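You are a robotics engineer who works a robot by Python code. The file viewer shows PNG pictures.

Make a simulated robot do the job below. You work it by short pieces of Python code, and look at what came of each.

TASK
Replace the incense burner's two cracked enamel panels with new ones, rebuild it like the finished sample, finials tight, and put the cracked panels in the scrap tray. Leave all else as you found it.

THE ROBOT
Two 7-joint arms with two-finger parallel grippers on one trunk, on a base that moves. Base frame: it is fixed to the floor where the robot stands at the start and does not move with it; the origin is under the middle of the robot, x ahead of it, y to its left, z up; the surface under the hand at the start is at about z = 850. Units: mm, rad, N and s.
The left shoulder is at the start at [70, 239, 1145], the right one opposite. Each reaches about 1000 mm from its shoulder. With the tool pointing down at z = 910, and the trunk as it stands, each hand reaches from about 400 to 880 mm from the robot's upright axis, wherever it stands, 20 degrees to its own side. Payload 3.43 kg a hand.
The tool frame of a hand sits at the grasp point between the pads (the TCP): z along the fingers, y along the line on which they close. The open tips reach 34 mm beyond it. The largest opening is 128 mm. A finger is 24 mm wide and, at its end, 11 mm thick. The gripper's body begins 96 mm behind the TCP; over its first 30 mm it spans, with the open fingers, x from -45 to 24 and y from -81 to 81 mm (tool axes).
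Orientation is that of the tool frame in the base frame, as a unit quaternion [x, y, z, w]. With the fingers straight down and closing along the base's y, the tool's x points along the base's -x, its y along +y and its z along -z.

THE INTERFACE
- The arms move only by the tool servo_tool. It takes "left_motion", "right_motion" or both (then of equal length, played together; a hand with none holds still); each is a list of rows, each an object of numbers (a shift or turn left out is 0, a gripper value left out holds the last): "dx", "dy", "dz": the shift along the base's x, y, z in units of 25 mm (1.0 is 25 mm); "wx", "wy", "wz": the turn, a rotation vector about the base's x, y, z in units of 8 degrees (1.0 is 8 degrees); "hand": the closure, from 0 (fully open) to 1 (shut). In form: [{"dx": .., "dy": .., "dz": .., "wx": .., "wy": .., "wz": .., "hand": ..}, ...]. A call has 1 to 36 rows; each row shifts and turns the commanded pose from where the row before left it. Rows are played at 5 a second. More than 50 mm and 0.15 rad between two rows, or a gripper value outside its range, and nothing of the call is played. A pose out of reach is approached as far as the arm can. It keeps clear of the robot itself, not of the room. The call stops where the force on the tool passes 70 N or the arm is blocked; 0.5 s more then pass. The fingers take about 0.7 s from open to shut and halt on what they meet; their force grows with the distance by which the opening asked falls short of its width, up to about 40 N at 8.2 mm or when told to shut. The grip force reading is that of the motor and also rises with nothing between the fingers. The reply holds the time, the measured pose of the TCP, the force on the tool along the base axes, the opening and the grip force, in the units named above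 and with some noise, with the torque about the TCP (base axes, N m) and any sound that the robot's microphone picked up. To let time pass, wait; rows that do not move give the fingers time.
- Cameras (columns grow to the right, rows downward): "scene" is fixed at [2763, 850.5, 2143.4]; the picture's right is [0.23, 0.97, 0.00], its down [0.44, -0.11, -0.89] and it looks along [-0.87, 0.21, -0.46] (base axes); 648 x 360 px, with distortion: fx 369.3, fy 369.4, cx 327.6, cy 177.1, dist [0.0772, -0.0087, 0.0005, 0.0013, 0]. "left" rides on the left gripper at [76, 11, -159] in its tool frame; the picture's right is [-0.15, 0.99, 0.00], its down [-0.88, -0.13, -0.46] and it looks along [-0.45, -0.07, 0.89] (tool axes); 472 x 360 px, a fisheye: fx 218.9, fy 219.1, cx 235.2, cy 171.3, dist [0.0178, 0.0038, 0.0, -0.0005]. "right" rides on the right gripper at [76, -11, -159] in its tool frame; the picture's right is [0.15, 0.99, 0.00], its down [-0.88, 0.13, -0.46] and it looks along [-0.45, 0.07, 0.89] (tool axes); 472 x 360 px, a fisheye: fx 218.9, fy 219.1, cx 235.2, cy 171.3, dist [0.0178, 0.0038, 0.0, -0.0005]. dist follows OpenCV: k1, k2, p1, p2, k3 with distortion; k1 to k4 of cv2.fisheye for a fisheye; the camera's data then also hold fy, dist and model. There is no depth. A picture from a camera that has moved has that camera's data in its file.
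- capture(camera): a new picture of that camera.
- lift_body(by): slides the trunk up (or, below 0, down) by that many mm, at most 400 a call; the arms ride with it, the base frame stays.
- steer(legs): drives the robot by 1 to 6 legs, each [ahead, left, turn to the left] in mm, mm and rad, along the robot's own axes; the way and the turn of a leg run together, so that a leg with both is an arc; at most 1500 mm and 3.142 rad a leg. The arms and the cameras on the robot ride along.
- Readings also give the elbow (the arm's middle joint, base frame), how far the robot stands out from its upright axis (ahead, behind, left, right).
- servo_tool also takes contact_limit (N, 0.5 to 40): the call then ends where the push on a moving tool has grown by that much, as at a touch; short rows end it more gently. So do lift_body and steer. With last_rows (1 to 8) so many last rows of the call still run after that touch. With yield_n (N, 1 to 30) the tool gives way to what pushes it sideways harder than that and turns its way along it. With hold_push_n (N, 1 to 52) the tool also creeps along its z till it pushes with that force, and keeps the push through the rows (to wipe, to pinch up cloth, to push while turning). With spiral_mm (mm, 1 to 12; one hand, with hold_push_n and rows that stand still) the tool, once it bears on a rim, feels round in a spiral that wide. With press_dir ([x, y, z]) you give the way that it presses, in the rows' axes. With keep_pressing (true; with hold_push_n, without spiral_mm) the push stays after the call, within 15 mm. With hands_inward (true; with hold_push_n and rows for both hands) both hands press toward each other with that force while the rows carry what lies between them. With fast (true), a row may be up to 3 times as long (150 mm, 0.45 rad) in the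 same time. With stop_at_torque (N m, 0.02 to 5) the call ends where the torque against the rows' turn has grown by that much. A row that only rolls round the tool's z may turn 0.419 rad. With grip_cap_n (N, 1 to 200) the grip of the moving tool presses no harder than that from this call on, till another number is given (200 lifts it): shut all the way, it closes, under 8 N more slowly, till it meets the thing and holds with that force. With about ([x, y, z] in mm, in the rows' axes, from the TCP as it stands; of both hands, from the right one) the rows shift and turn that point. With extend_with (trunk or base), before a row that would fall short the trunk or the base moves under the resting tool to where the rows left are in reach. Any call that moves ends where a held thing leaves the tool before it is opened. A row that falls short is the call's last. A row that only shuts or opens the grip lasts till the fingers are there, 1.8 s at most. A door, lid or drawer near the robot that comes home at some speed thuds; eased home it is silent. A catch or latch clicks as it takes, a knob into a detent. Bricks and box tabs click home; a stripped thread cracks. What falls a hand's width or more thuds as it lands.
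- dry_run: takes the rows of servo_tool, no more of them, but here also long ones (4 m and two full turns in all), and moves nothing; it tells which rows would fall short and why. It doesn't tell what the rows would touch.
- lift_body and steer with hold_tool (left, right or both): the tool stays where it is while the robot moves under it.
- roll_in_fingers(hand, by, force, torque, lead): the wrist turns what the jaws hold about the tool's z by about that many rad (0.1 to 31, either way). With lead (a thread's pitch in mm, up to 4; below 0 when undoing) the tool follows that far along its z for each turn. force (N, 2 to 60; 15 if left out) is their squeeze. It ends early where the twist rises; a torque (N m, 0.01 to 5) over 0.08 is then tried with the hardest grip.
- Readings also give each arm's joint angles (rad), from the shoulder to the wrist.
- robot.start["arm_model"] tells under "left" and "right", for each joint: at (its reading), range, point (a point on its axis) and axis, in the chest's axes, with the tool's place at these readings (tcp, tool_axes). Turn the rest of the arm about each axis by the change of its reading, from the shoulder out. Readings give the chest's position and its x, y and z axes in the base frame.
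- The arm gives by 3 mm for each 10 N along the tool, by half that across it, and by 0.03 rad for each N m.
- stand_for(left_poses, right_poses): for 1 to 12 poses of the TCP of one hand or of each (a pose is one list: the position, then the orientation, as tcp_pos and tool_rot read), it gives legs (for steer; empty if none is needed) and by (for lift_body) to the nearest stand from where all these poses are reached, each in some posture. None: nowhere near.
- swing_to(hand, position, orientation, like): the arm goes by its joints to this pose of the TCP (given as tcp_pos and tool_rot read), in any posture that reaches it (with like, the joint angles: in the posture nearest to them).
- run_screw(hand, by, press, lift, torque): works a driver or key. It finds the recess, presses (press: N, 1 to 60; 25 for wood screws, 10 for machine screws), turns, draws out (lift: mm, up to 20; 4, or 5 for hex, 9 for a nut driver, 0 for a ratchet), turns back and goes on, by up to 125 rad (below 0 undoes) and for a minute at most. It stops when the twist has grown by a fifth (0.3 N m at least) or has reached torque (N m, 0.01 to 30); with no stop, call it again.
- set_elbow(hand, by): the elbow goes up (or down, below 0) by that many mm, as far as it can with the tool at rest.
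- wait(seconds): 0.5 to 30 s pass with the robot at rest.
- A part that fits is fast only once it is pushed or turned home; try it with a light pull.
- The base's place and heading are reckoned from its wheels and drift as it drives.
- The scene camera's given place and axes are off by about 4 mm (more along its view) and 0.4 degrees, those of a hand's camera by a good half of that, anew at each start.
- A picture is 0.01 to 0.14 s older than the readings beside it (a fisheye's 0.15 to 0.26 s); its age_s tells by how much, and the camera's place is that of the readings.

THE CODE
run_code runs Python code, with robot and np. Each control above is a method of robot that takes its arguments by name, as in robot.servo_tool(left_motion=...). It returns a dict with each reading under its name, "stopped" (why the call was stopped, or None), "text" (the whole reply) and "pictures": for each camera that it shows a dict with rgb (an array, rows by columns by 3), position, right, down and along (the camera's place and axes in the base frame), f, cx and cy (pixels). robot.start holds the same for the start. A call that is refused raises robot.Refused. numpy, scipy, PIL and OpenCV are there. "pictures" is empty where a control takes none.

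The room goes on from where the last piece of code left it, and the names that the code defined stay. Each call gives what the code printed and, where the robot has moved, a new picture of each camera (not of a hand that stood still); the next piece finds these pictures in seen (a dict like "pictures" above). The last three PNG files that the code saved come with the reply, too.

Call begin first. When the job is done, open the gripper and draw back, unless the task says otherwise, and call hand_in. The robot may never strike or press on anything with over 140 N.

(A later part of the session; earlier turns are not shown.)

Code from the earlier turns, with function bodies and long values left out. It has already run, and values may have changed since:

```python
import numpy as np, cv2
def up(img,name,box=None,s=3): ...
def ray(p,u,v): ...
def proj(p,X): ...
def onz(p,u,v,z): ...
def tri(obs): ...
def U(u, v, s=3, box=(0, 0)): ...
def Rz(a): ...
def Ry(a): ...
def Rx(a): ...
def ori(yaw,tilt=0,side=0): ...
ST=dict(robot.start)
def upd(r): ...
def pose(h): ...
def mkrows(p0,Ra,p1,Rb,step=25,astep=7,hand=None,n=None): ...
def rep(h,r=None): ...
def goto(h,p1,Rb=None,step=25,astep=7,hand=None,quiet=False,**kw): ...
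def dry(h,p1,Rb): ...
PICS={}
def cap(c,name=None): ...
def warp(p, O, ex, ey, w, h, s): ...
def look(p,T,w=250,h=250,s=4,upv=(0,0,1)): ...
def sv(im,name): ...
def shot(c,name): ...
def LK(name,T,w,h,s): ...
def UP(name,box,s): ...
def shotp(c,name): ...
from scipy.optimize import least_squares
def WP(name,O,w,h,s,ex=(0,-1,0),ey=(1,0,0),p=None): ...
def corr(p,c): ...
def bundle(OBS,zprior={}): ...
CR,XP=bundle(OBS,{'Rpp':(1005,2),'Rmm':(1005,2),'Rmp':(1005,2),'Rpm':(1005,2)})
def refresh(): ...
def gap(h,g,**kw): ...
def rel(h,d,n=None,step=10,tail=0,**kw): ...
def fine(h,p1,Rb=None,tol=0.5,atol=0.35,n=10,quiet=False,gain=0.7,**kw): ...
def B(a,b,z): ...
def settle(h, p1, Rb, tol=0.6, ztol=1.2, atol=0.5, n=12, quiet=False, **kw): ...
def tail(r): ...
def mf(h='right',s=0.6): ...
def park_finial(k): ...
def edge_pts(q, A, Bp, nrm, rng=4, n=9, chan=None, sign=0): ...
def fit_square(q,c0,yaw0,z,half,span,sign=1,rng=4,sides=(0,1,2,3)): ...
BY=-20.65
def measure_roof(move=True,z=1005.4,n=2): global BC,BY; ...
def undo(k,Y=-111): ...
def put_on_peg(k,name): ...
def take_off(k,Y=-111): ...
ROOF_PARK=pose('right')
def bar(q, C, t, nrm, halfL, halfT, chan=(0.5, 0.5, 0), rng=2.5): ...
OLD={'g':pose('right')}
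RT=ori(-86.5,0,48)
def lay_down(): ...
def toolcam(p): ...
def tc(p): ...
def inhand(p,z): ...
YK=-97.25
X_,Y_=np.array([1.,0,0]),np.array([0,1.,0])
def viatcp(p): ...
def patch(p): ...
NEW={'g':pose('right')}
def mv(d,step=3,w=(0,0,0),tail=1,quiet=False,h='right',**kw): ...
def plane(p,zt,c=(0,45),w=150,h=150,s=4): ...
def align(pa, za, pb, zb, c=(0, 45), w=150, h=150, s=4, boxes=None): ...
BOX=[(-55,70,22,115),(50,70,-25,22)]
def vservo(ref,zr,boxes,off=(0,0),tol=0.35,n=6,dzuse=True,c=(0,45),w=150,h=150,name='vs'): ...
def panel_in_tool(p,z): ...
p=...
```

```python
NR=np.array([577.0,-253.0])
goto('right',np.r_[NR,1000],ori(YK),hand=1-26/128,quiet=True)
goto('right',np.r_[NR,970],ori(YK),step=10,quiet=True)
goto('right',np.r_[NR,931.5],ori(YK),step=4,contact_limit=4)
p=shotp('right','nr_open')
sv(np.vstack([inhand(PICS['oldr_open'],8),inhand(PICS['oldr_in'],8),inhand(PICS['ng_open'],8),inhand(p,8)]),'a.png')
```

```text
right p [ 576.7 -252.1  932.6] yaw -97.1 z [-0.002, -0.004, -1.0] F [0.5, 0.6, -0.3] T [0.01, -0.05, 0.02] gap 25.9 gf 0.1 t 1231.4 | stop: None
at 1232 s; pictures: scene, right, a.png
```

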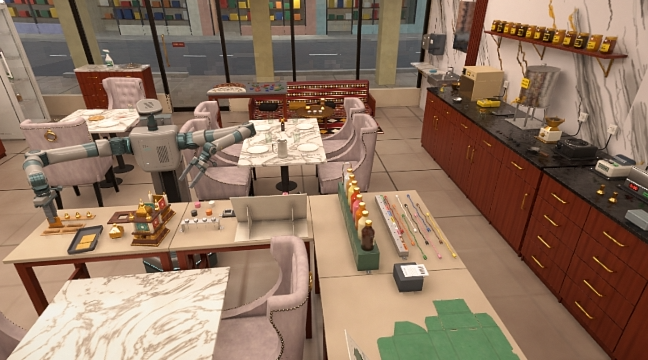

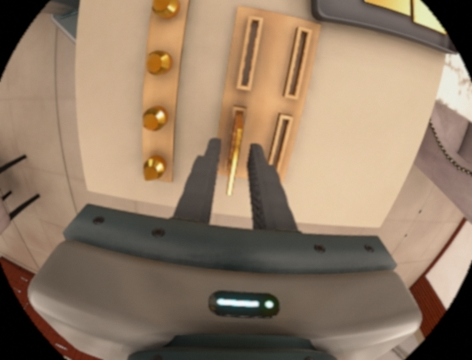

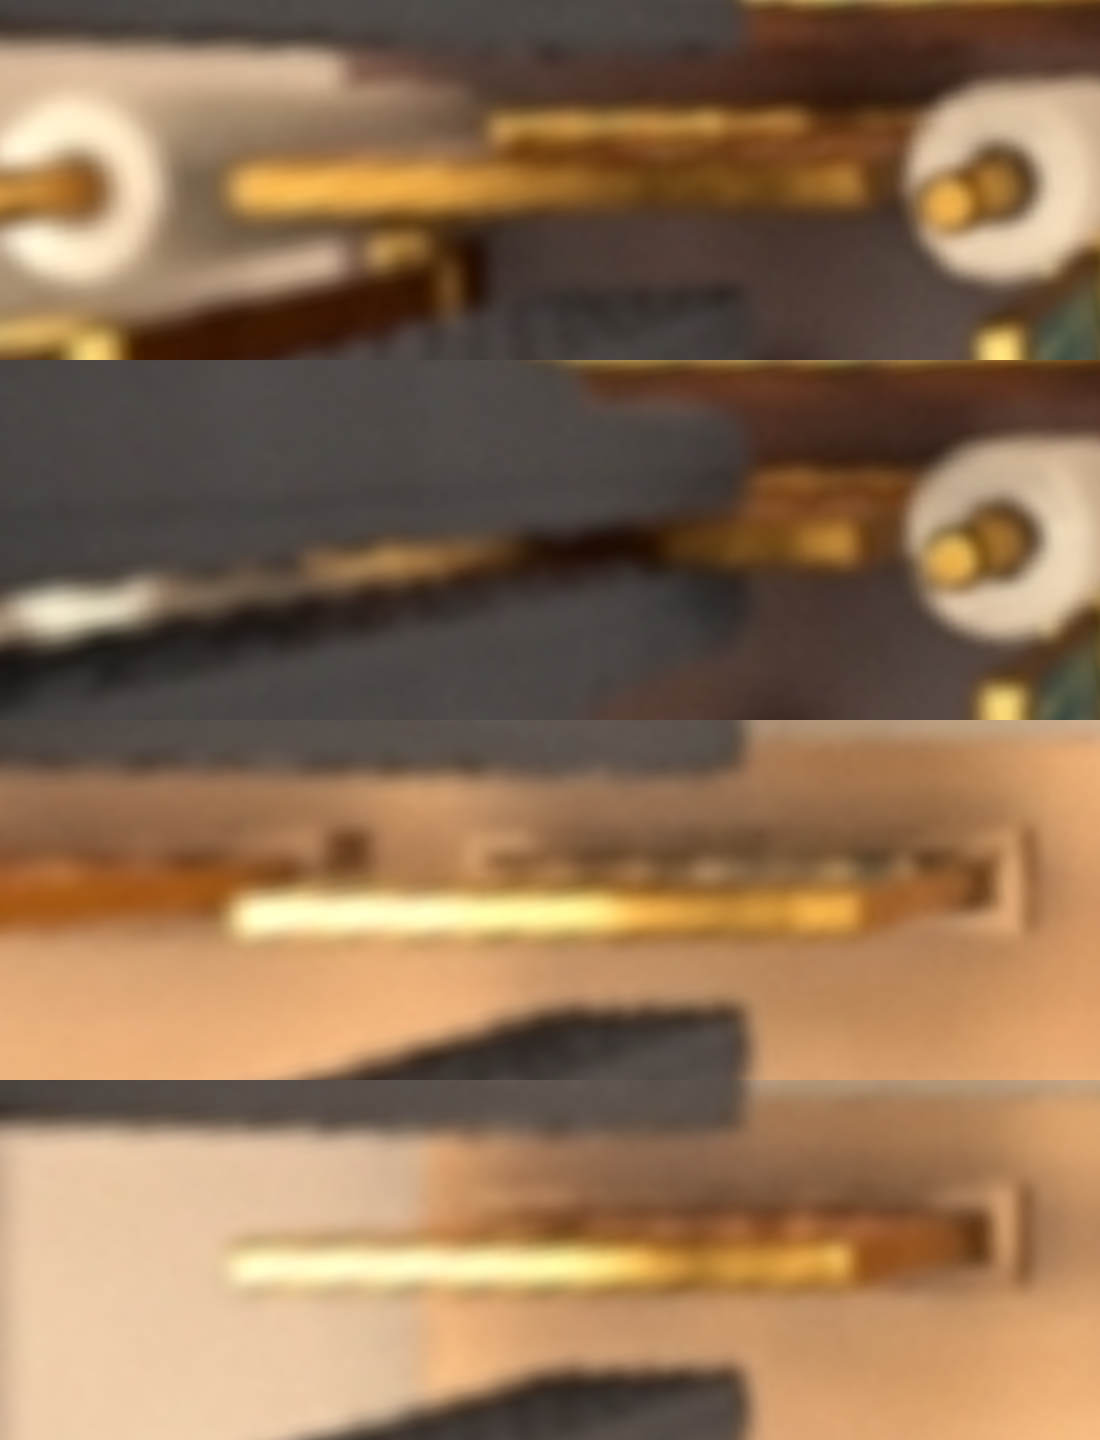

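```python
upd(robot.servo_tool(right_motion=[{'hand':1-9/128},{},{}],grip_cap_n=20)); 
upd(robot.servo_tool(right_motion=[{'hand':1.0},{},{},{}],grip_cap_n=20,yield_n=1.5)); rep('right'); print(mf())
NEW['r']=pose('right'); p=shotp('right','newr_in')
mv([0,0,18],step=1.5,contact_limit=6,yield_n=1.5); print(mf())
if not ST['stopped']:
    mv([0,0,70],step=10)
    goto('right',[590,80,1115],ori(-45),quiet=True)
    goto('right',np.r_[OLD['r'][0][:2],1112],ori(BY))
    vservo('oldr_held',177.5,BOX,off=(0,0),tol=0.8,name='newr_held')
    sv(np.vstack([inhand(PICS['oldr_in'],8),inhand(PICS['oldr_held'],8),inhand(PICS['newr_held'],8),inhand(PICS['newr_in'],8)]),'a.png')
```

```text
right p [ 577.1 -252.2  932.4] yaw -97.2 z [-0.007, -0.001, -1.0] F [-0.3, 0.5, 0.5] T [0.01, 0.0, -0.01] gap 4.3 gf 21.1 t 1234.9 | stop: None
[ 0.33  0.08 -0.08]
right p [ 576.7 -252.7  948.5] yaw -97.2 z [-0.009, -0.002, -1.0] F [-0.3, -0.6, -0.3] T [0.0, -0.02, 0.0] gap 4.3 gf 21.4 t 1238.9 | stop: None
[-0.07 -0.1  -0.71]
right p [ 578.4 -253.4 1018.1] yaw -97.2 z [-0.009, -0.002, -1.0] F [-0.1, 0.4, -1.5] T [0.0, 0.0, -0.01] gap 4.3 gf 20.9 t 1241.5 | stop: None
right p [ 609.   250.1 1111.8] yaw -20.3 z [-0.004, 0.001, -1.0] F [0.6, 0.8, -0.9] T [0.02, -0.03, -0.02] gap 4.3 gf 21.0 t 1247.4 | stop: None
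err [ 0.42 -0.2   0.  ] turn 0.35 dz -0.4 fit 0.09 [608.7, 248.0, 1111.5]
err [ 0.45 -0.19  0.  ] turn 0.37 dz -0.6 fit 0.09 [608.6, 248.0, 1111.5]
err [-0.32  0.04  0.  ] turn -0.03 dz -0.2 fit 0.09 [606.5, 248.0, 1112.3]
at 1250 s; pictures: scene, right, a.png
```

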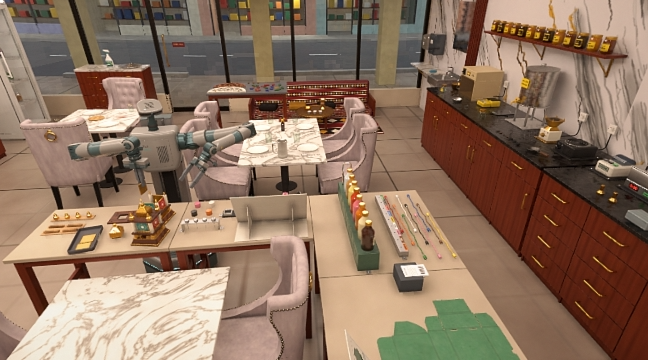

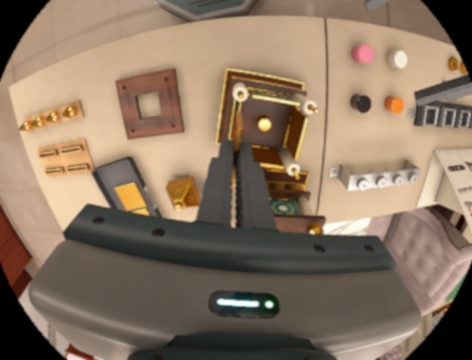

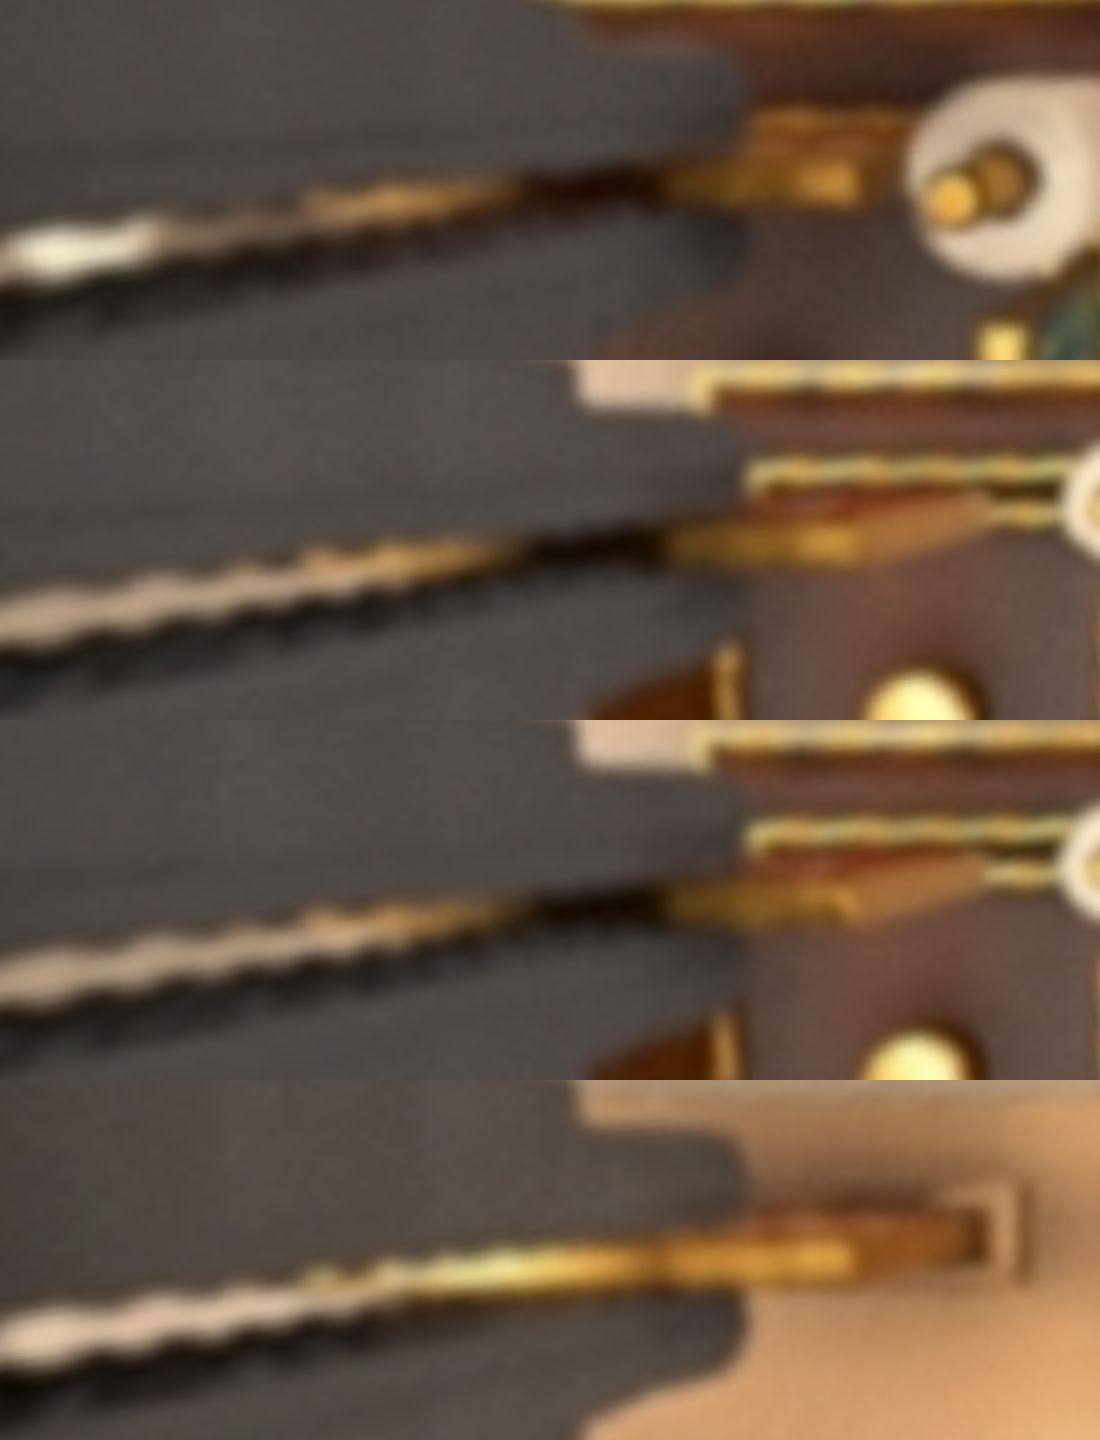

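```python
mv([0,0,-89],step=4,contact_limit=3)
if not ST['stopped']:
    print(vservo('oldr_up',87.5,BOX,off=(0.4,0),tol=0.45))
    mv([0,0,-26],step=1,contact_limit=4,yield_n=1,tail=0); print(mf())
    p=shotp('right','newr_set'); print(align(PICS['oldr_in'],67.5,p,67.5,boxes=BOX))
p=shotp('left','l25'); sv(look(p,B(0,0,970),200,160,5),'a.png')
```

```text
right p [ 607.1  246.7 1023.5] yaw -20.7 z [-0.004, -0.001, -1.0] F [0.4, 0.2, -0.5] T [-0.02, 0.0, 0.0] gap 4.3 gf 20.8 t 1255.5 | stop: None
err [0.21 0.59 1.12] turn -0.12 dz 1.1 fit 0.10 [607.2, 247.0, 1023.2]
err [-0.1   0.04  0.  ] turn -0.04 dz 0.8 fit 0.10 [607.2, 247.4, 1023.3]
True
right p [ 606.2  247.8 1008.8] yaw -21.0 z [-0.002, -0.002, -1.0] F [0.8, -0.5, -1.1] T [-0.01, -0.08, -0.02] gap 4.3 gf 21.1 t 1260.9 | stop: stopped in row 16 (right hand): the force on the tool changed by as much as was asked; the commanded pose now lies on the row's line, as far along as the tool got
[ 0.9  -0.09 -1.15]
(array([-1.17,  0.22,  0.04,  8.13]), np.float64(0.11205084000670702))
at 1263 s; pictures: scene, right, a.png
```

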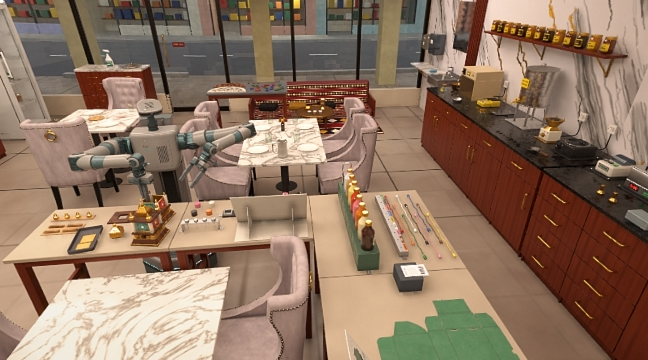

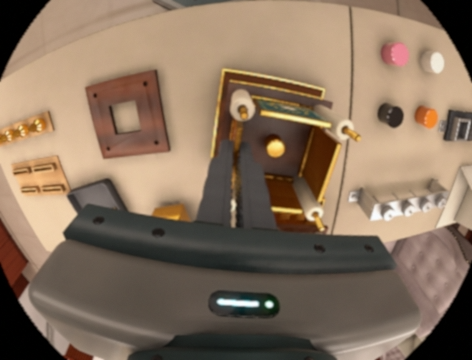

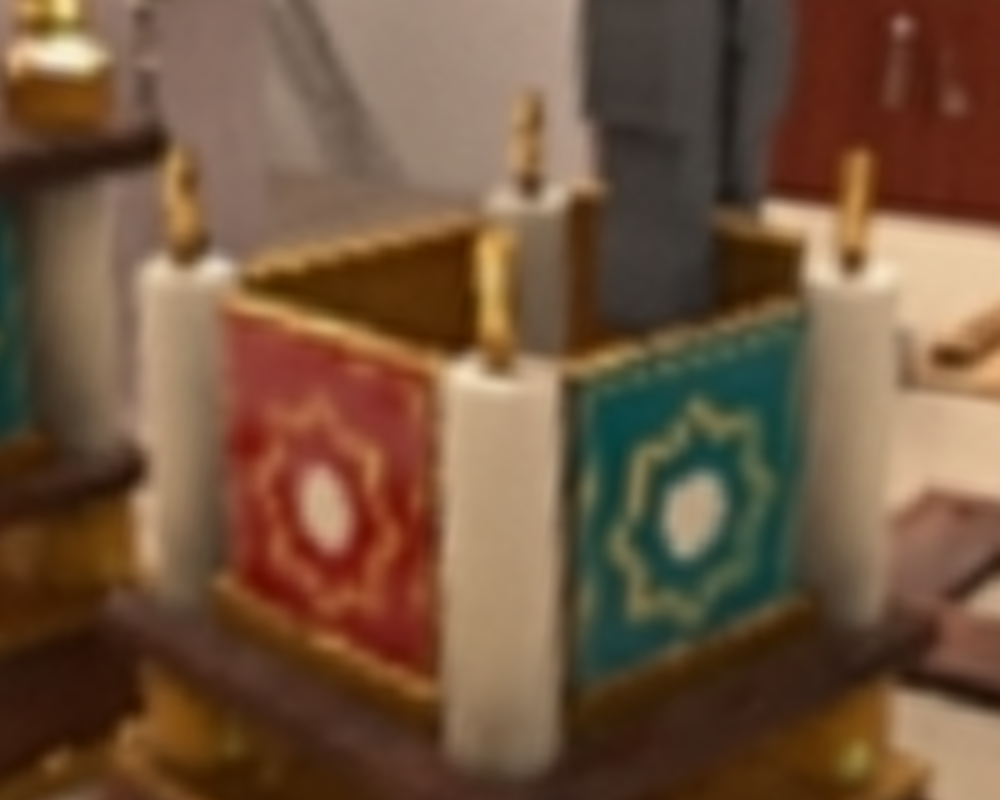

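```python
mv(pose('right')[1]@[-0.9,0.1,0]+[0,0,0.8],step=1); print(mf())
p=shotp('right','newr_set'); print(align(PICS['oldr_in'],67.5,p,75.5,boxes=BOX))
mv([0,0,-13],step=1,contact_limit=4,yield_n=1,tail=0); print(mf())
p=shotp('right','newr_set'); print(align(PICS['oldr_in'],67.5,p,67.5,boxes=BOX))
p=shotp('left','l25'); sv(look(p,B(0,0,970),200,160,5),'a.png')
```

```text
right p [ 607.5  246.8 1010.4] yaw -20.7 z [-0.006, 0.001, -1.0] F [-0.3, -0.5, 0.0] T [0.01, -0.02, -0.01] gap 4.3 gf 21.2 t 1263.6 | stop: None
[ 0.23  0.19 -0.82]
(array([-0.83,  0.62, -0.19,  1.32]), np.float64(0.12941646414038652))
right p [ 607.6  248.2 1002.2] yaw -20.9 z [-0.003, -0.006, -1.0] F [-0.2, 0.6, 1.6] T [0.01, -0.04, 0.0] gap 4.3 gf 21.1 t 1267.8 | stop: stopped in row 13 (right hand): the force on the tool changed by as much as was asked; the commanded pose now lies on the row's line, as far along as the tool got
[ 0.03 -0.05  0.01]
(array([-1.25, -0.  ,  0.19, -0.07]), np.float64(0.14282360601864888))
at 1270 s; pictures: scene, right, a.png
```

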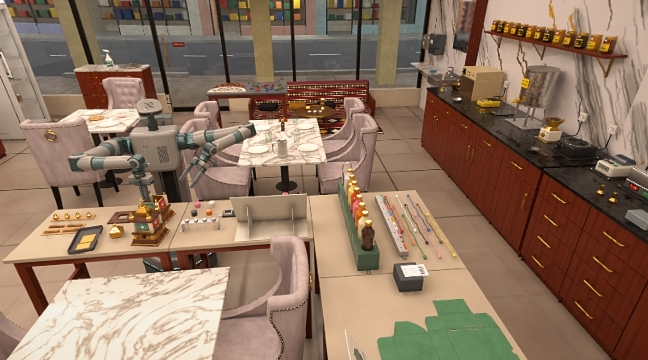

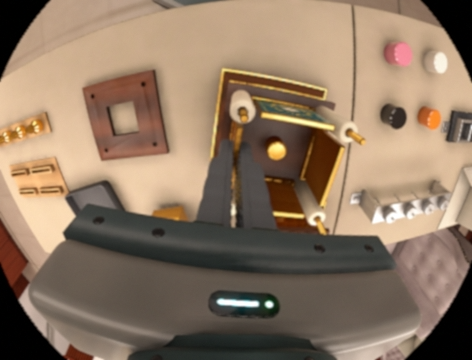

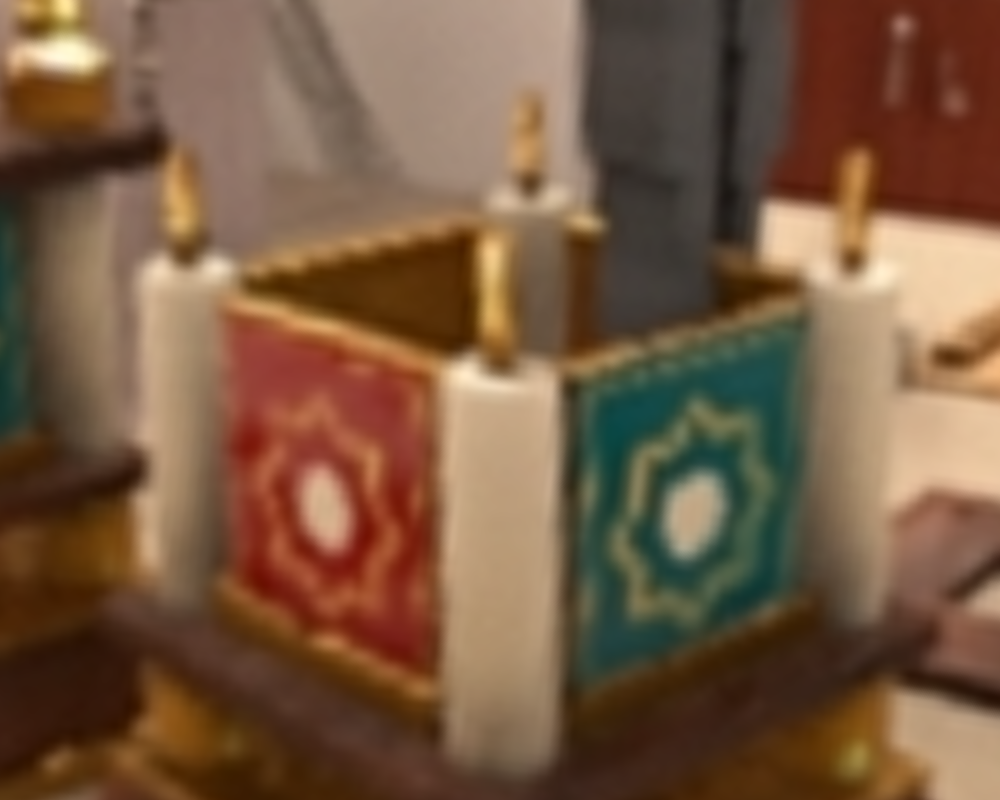

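```python
gap('right',26)
mv([0,0,40],step=4,contact_limit=5); mv([0,0,40],step=10)
goto('right',B(76,0,1080),ori(BY),hand=0.0)
p=shotp('right','o2'); q=corr(p,CR); a=warp(q,B(0,0,995),-Rz(BY)[:,1],Rz(BY)[:,0],140,140,5)
goto('right',B(60,0,1130),ori(BY-90),quiet=True)
r=dry('right',B(100,0,1125),ori(BY-180))
if 'every row' in r['text']:
    goto('right',B(100,0,1125),ori(BY-180))
    p=shotp('right','o3'); b=warp(corr(p,CR),B(47,0,960),Rz(BY)[:,1],[0,0,1],140,140,5)
    sv(np.hstack([a,b]),'a.png')
else: sv(a,'a.png')
```

```text
right p [ 607.5  248.6 1002.3] yaw -20.9 z [-0.003, -0.006, -1.0] F [0.4, 0.1, -0.7] T [0.02, -0.01, 0.01] gap 26.4 gf 0.1 t 1270.6 | stop: None
right p [ 606.6  249.  1040.9] yaw -20.9 z [-0.003, -0.006, -1.0] F [0.1, 0.2, 0.2] T [-0.05, -0.02, 0.01] gap 26.4 gf 0.2 t 1273.2 | stop: None
right p [ 606.9  250.3 1083. ] yaw -20.9 z [-0.003, -0.006, -1.0] F [-0.5, -0.1, 0.3] T [0.01, -0.04, -0.03] gap 26.4 gf 0.0 t 1274.4 | stop: None
right p [ 693.4  262.1 1078.4] yaw -20.3 z [-0.001, 0.006, -1.0] F [-0.5, 0.5, -0.1] T [-0.01, -0.05, 0.04] gap 128.1 gf 0.0 t 1275.8 | stop: None
every row is in reach
right p [ 718.1  254.4 1126.2] yaw 159.6 z [0.005, -0.007, -1.0] F [0.5, -0.5, 0.7] T [-0.02, -0.01, -0.02] gap 128.1 gf 0.0 t 1283.3 | stop: None
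at 1284 s; pictures: scene, right, a.png
```

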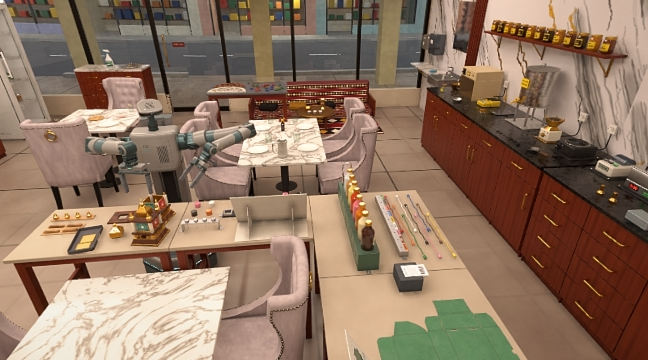

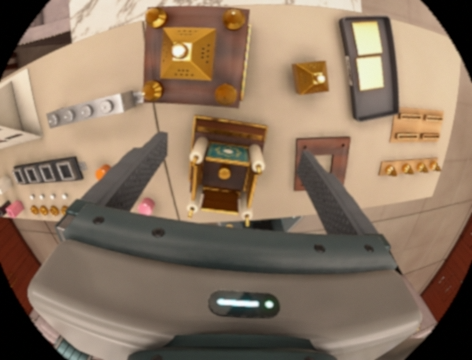

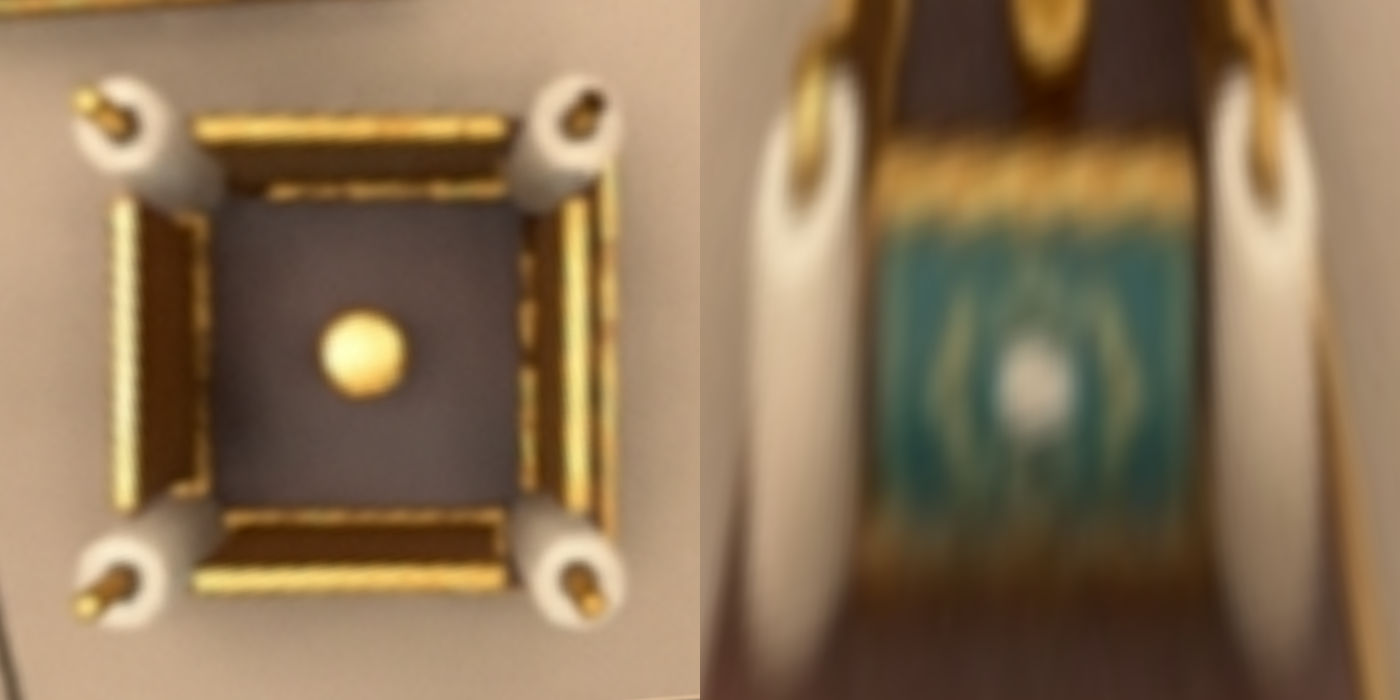

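```python
goto('right',B(40,-30,1125),ori(BY-90),quiet=True)
goto('right',[620,90,1080],ori(-7),quiet=True)
goto('right',[615,75,960],ori(-7),hand=1-58/128,step=15)
rc=ROOF_PARK[0][:2]+Rz(-7)[:2,:2]@[0,43.7]
p=shotp('right','rp0'); x1=fit_square(corr(p,CR),rc,-7,862,63.3,30,rng=6); print(x1, fit_square(viatcp(p),rc,-7,862,63.3,30,rng=6)[0])
rc=x1[0][:2]; ry=x1[0][2]
g=np.r_[rc+Rz(ry)[:2,:2]@[0,-43.7],905]
goto('right',g,ori(ry),step=12,contact_limit=5)
mv([0,0,-16],step=2,contact_limit=4)
RBOX=[(20,70,-26,115),(-60,20,25,115)]
def roof_in_tool(p,z):
    x,cnt,m=fit_square_t(tc(p),[0,43.7],z); return x,cnt,m
def fit_square_t(q,c0,z,half=63.3):
    pts=[]
    for k,(lo,hi) in {0:(-50,50),1:(-20,50),3:(-50,-20)}.items():
        Rk=Rz(90*k); n_=Rk[:,0]; t=Rk[:,1]; C=np.r_[c0,z]+half*n_
        if k==1: lo,hi=-55,20
        if k==3: lo,hi=25,55
        for X,s in edge_pts(q,C+lo*t,C+hi*t,n_,4,9,(1,0,0) if False else None,0):
            if s>3: pts.append((k,X[:2]))
    def res(x): return np.array([(X-x[:2])@Rz(x[2]+90*k)[:2,0]-half for k,X in pts])
    s=least_squares(res,[*c0,0],loss='cauchy',f_scale=0.3)
    return s.x,[sum(1 for k,_ in pts if k==j) for j in range(4)],np.median(np.abs(s.fun))
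p=shotp('right','rp1'); zt=p['tcp'][2]-862; print(zt,roof_in_tool(p,zt))
print(roof_in_tool(PICS['roof_gripped'],25.9),roof_in_tool(PICS['roof_held'],25.9))
sv(np.hstack([plane(PICS['roof_held'],25.9,(5,45),170,170),plane(p,zt,(5,45),170,170)]),'a.png')
```

```text
right p [613.4  73.1 962.4] yaw -7.0 z [-0.004, -0.002, -1.0] F [1.2, 0.7, -0.1] T [-0.04, -0.02, -0.02] gap 68.1 gf 0.0 t 1293.2 | stop: None
(array([555.69,  82.49,  -6.93,  62.85]), [9, 9, 9, 9], np.float64(0.07507006260978244)) [557.05  83.07  -6.98  62.77]
right p [550.5  41.6 904.9] yaw -7.0 z [-0.004, 0.002, -1.0] F [-1.5, -0.8, -0.8] T [-0.01, 0.01, -0.01] gap 57.8 gf 0.1 t 1299.0 | stop: None
right p [551.9  42.1 886.9] yaw -7.0 z [-0.004, 0.002, -1.0] F [-0.2, -0.1, -0.6] T [-0.01, 0.0, -0.02] gap 57.8 gf 0.1 t 1301.2 | stop: None
25.0 (array([ 0.92, 43.28,  0.07]), [9, 9, 0, 9], np.float64(0.13675810658857301))
(array([ 3.05, 45.42, -1.42]), [9, 9, 0, 9], np.float64(0.3671779812522047)) (array([ 0.54, 45.5 , -0.81]), [9, 9, 0, 9], np.float64(0.22761092541949068))
at 1302 s; pictures: scene, right, a.png
```

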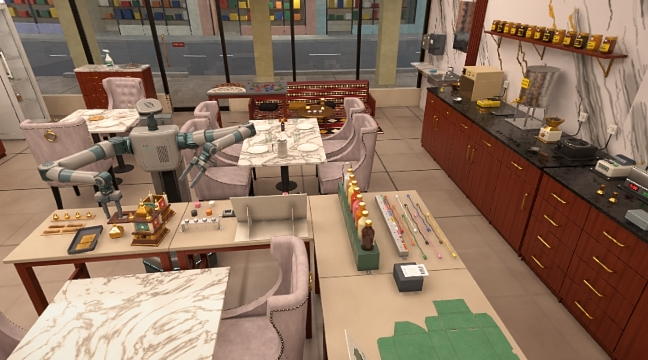

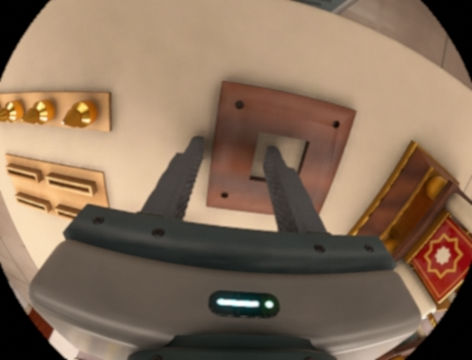

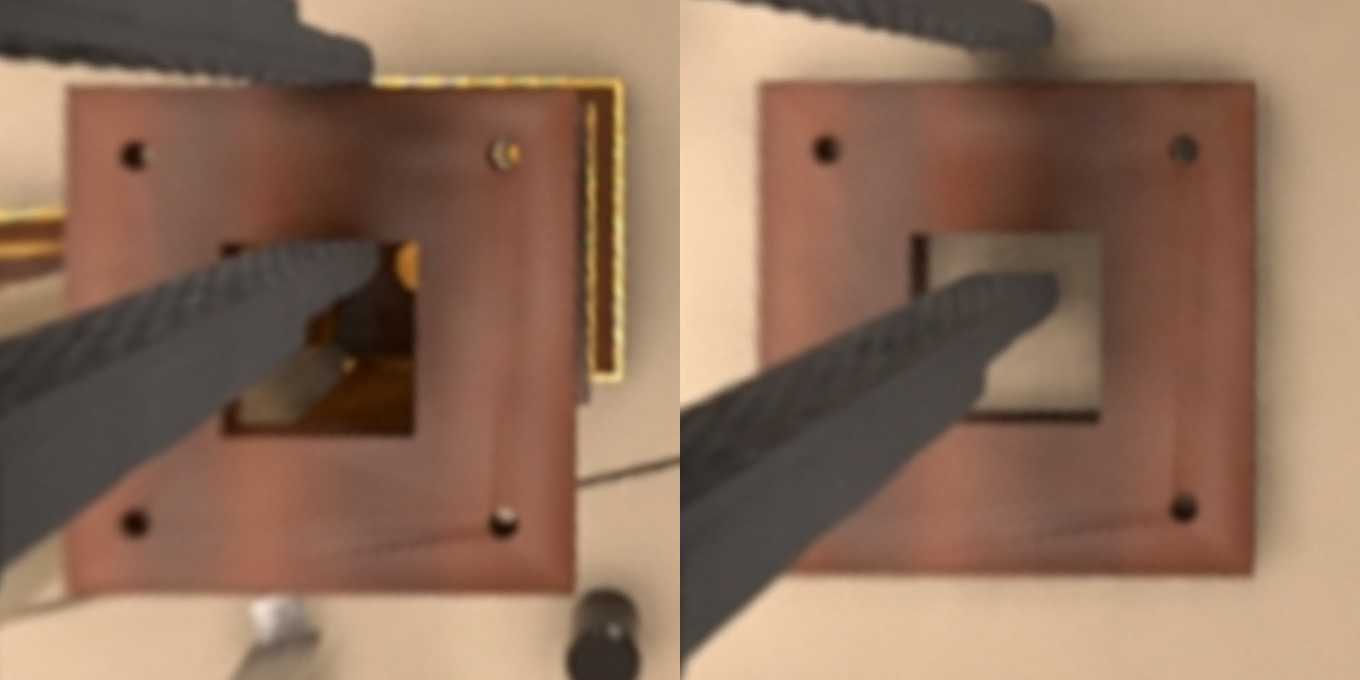

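```python
mv(pose('right')[1]@[0.5,0,0]+[0,0,-8],step=0.7,contact_limit=2.5,tail=0); print(mf())
mv([0,0,0.6]); print(mf())
upd(robot.servo_tool(right_motion=[{'hand':1.0},{},{},{}],grip_cap_n=40,yield_n=1.5)); rep('right'); print(mf())
p=shotp('right','rp2')
mv([0,0,25],step=3); print(mf())
p=shotp('right','rp3')
sv(np.hstack([plane(PICS['roof_held'],25.9,(5,45),170,170),plane(p,25.9,(5,45),170,170)]),'a.png')
def holes(p,z=25.9):
    out=[]
    for c in [(45.4,-1.7),(45.4,89.1),(-45.4,-1.7),(-45.4,89.1)]:
        im=plane(p,z,c,16,16,10).astype(float); red=im[...,0]-im[...,2]
        yy,xx=np.mgrid[:160,:160]; bg=np.median(red); wgt=np.abs(im-np.median(im.reshape(-1,3),0)).sum(2); m=wgt>0.4*wgt.max()
        out.append([c[0]+(xx[m].mean()+.5)/10-8,c[1]+(yy[m].mean()+.5)/10-8])
    return np.array(out)
print(holes(PICS['roof_held'])); print(holes(p))
```

```text
right p [551.   41.  884.6] yaw -7.0 z [-0.002, 0.002, -1.0] F [-0.1, -0.7, 0.2] T [0.02, -0.03, -0.01] gap 57.8 gf 0.0 t 1304.3 | stop: stopped in row 10 (right hand): the force on the tool changed by as much as was asked; the commanded pose now lies on the row's line, as far along as the tool got
[-0.02  0.05 -0.1 ]
right p [550.9  41.1 884.8] yaw -7.0 z [-0.004, 0.002, -1.0] F [0.1, 0.3, -0.5] T [-0.04, 0.02, -0.01] gap 57.8 gf 0.1 t 1305.4 | stop: None
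[-0.18 -0.02  0.04]
right p [551.1  41.5 884.9] yaw -7.0 z [-0.002, 0.0, -1.0] F [0.9, 0.4, -0.7] T [0.0, -0.05, 0.0] gap 38.6 gf 39.6 t 1307.2 | stop: None
[-0.25  0.21 -0.13]
right p [551.9  41.1 909.6] yaw -7.1 z [-0.004, -0.002, -1.0] F [0.0, -0.1, -0.5] T [-0.06, 0.03, -0.06] gap 38.6 gf 40.1 t 1310.6 | stop: None
[-0.32 -0.22 -0.74]
[[ 45.13  -0.97]
 [ 45.43  92.07]
 [-46.69  -0.94]
 [-46.14  90.89]]
[[ 46.95  -1.67]
 [ 45.92  91.63]
 [-46.94  -0.58]
 [-45.72  91.03]]
at 1312 s; pictures: scene, right, a.png
```

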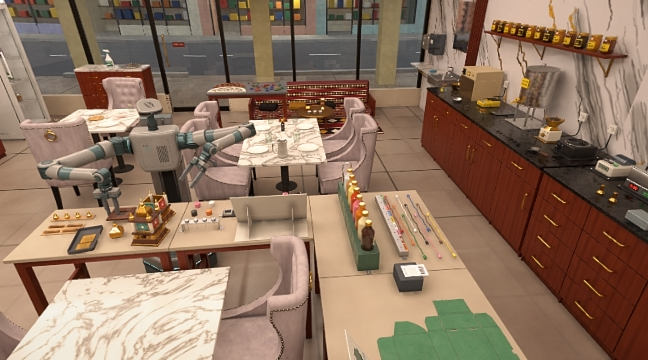

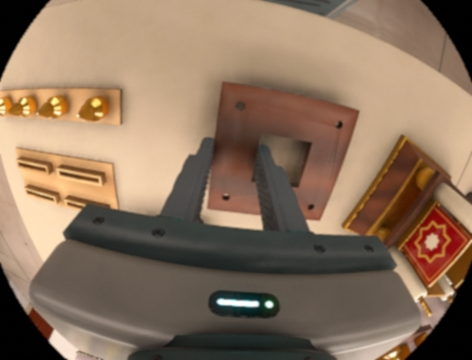

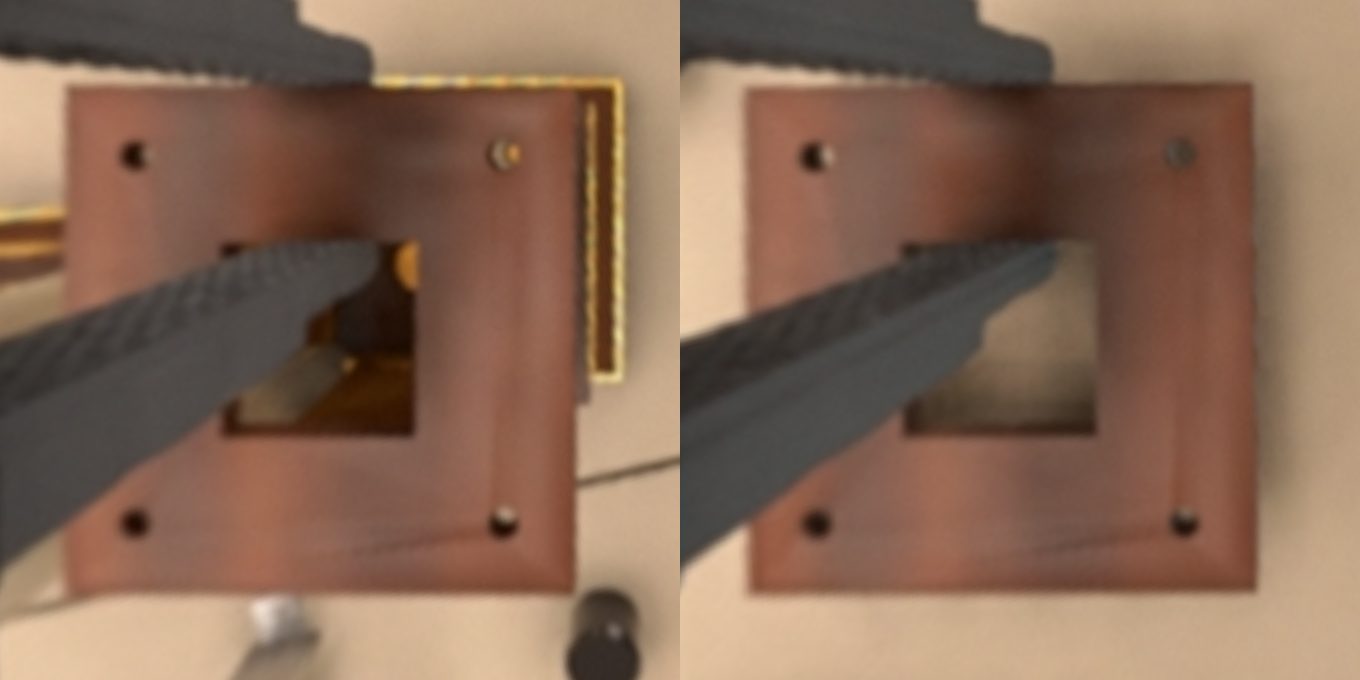

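```python
goto('right',[552,42,1090],ori(-7),step=15,quiet=True)
goto('right',[608.6,249.5,1090],ori(BY),step=15,quiet=True)
goto('right',[608.6,249.5,1065],ori(BY),step=5,contact_limit=3)
RB=[(57,90,-45,135)]
p=shotp('right','rv'); print(align(PICS['roof_held'],207,p,207,(40,45),160,220,boxes=RB))
sv(np.hstack([plane(PICS['roof_held'],207,(40,45),160,220),plane(p,207,(40,45),160,220)]),'a.png')
sv(np.hstack([plane(PICS['roof_held'],44,(45,-2),40,40,15),plane(p,44,(45,-2),40,40,15)]),'b.png')
p=shotp('left','l26'); sv(np.vstack([look(PICS['l20'],B(0,0,1015),170,70,7),look(p,B(0,0,1015),170,70,7)]),'c.png')
```

```text
right p [ 609.6  250.5 1064.7] yaw -20.6 z [-0.007, -0.003, -1.0] F [0.3, 0.4, -0.2] T [-0.06, -0.04, 0.04] gap 38.6 gf 40.3 t 1320.5 | stop: None
(array([-0.78,  1.34, -0.17,  0.97]), np.float64(0.1646122068531219))
at 1322 s; pictures: scene, right, a.png, b.png, c.png
```

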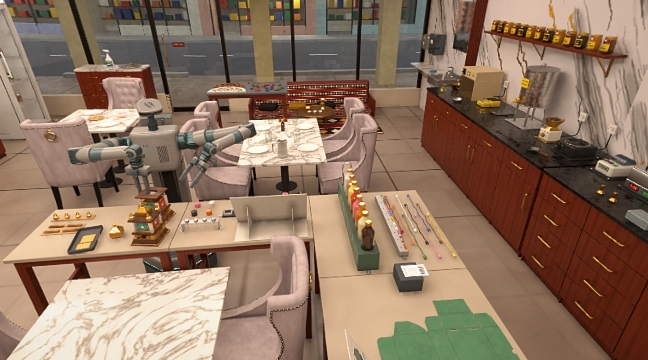

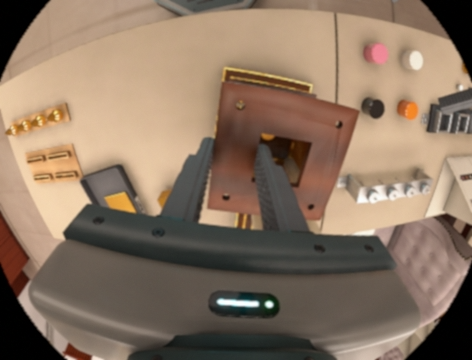

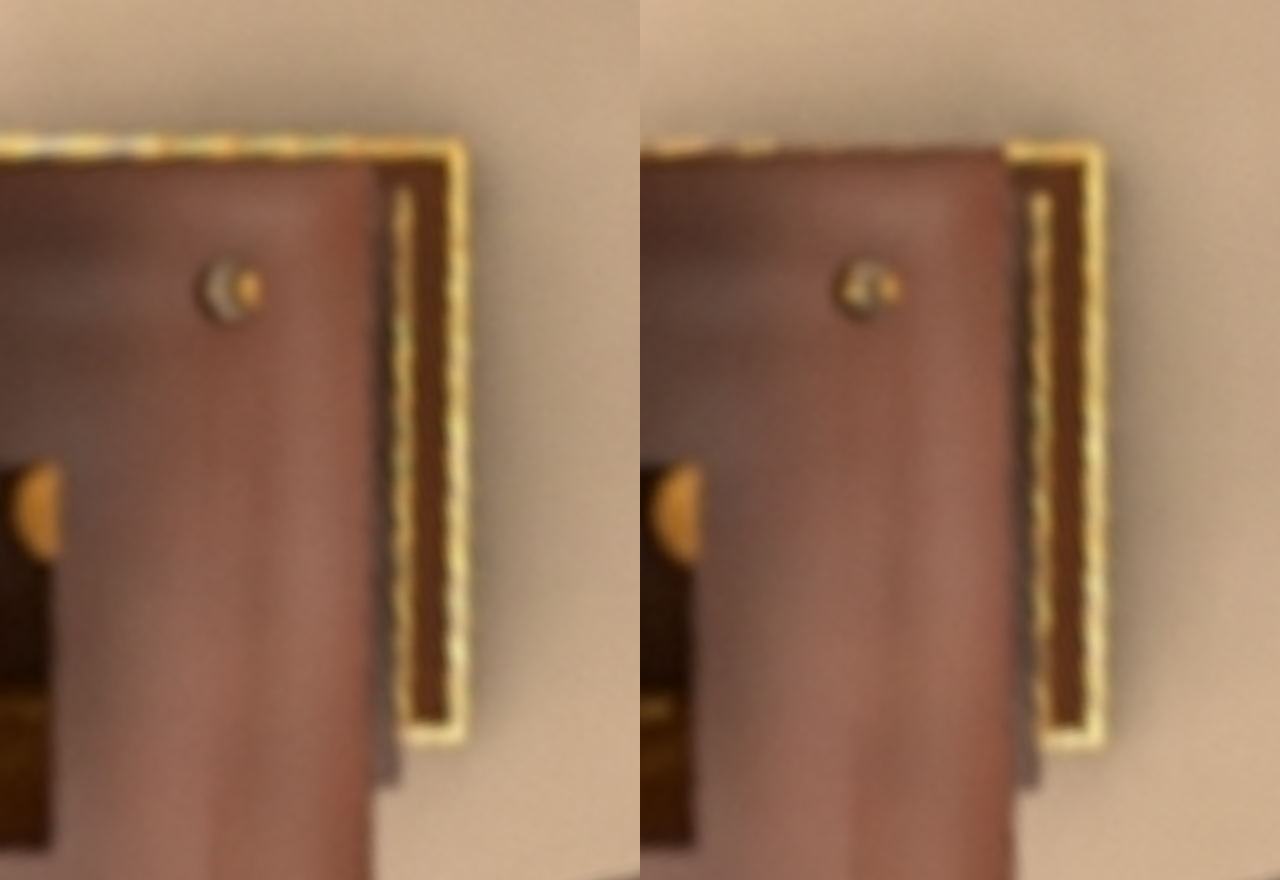

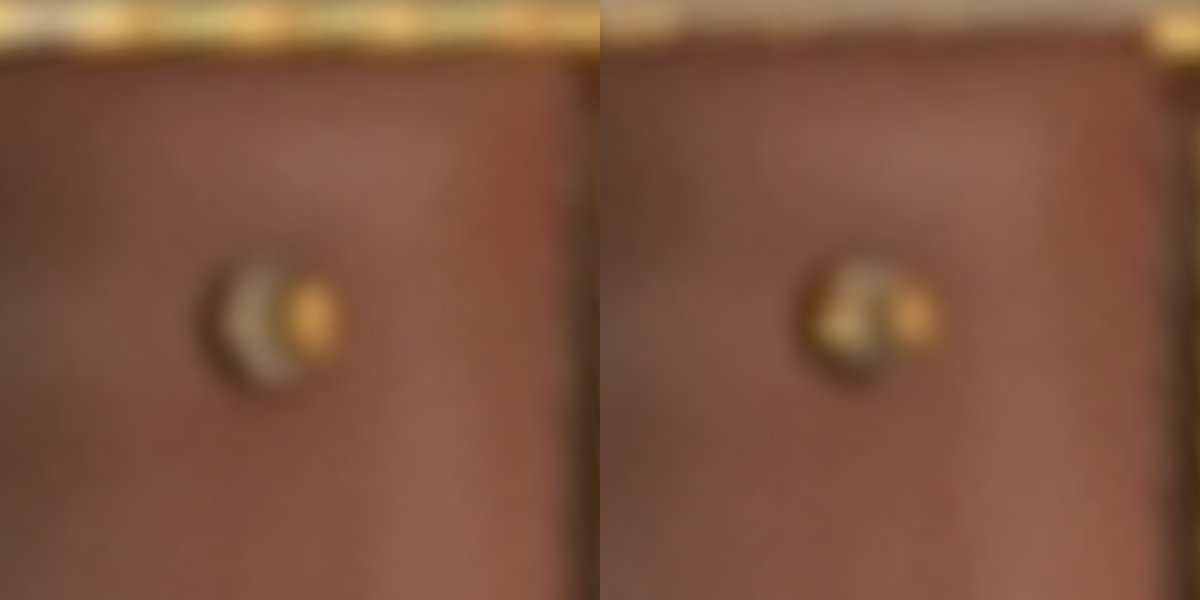

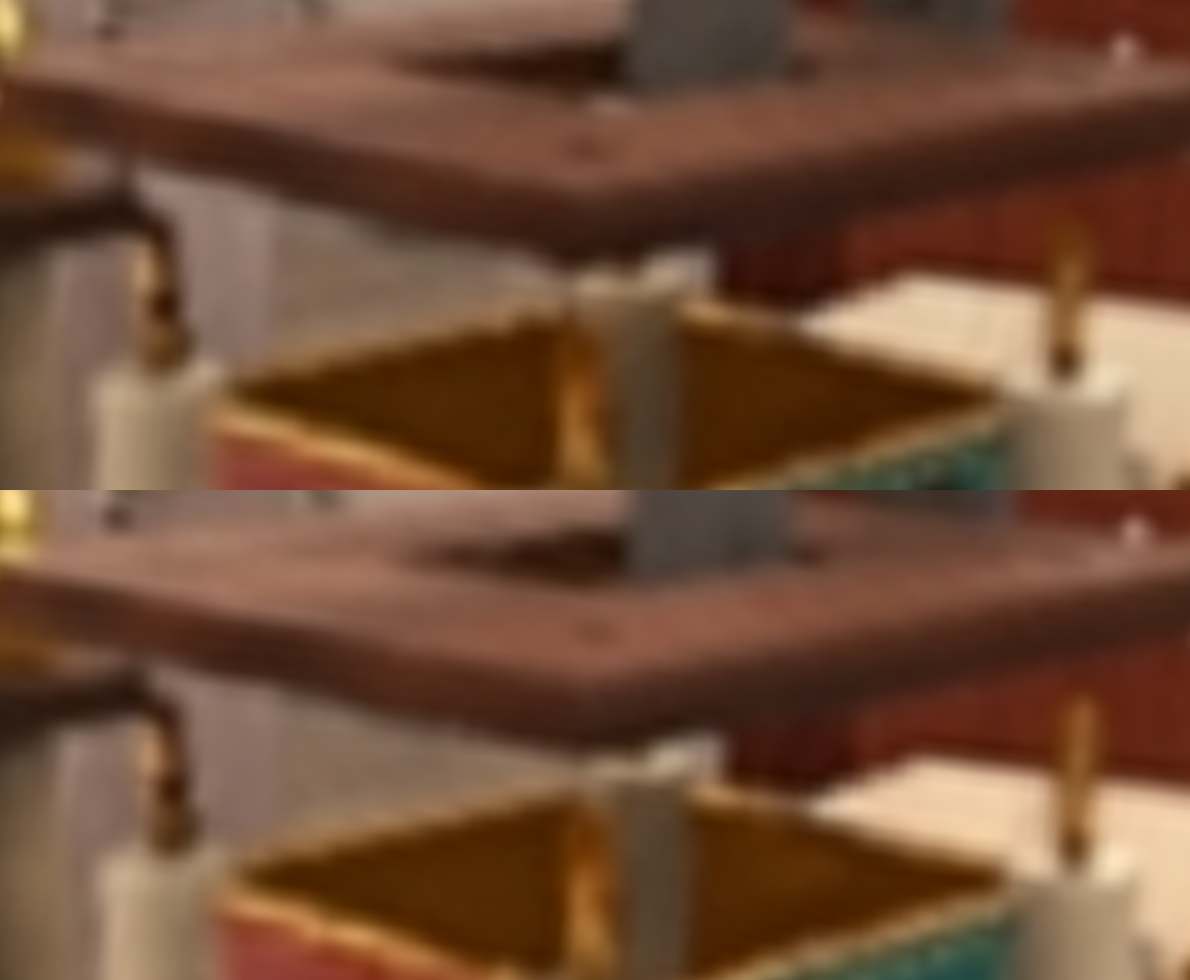

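```python
mv(pose('right')[1]@[-0.5,1.3,0]+[0,0,-3],w=(0,0,-0.18))
p=shotp('right','rv'); print(align(PICS['roof_held'],207,p,204,(40,45),160,220,boxes=RB))
mv([0,0,-36],step=1,contact_limit=4,yield_n=1,tail=0); print(mf(),ST['right_wrist_torque'])
p=shotp('left','l27'); sv(look(p,B(0,0,1010),200,160,5),'a.png')
p=shotp('right','rv2'); up(p['rgb'],'b.png',(160,50,380,230),4)
```

```text
right p [ 611.4  248.9 1062.4] yaw -20.6 z [-0.007, -0.003, -1.0] F [0.0, 0.0, -1.1] T [-0.03, 0.01, 0.01] gap 38.6 gf 40.2 t 1322.6 | stop: None
(array([ 0.1 ,  0.83, -0.2 ,  0.88]), np.float64(0.16445674806673083))
right p [ 609.8  250.8 1054.2] yaw -20.5 z [-0.003, -0.006, -1.0] F [-0.5, -1.0, 0.6] T [-0.03, 0.0, 0.0] gap 38.6 gf 39.6 t 1326.0 | stop: stopped in row 12 (right hand): the force on the tool changed by as much as was asked; the commanded pose now lies on the row's line, as far along as the tool got
[-0.08 -0.4   0.01] [-0.04, 0.0, 0.0]
at 1328 s; pictures: scene, right, a.png, b.png
```

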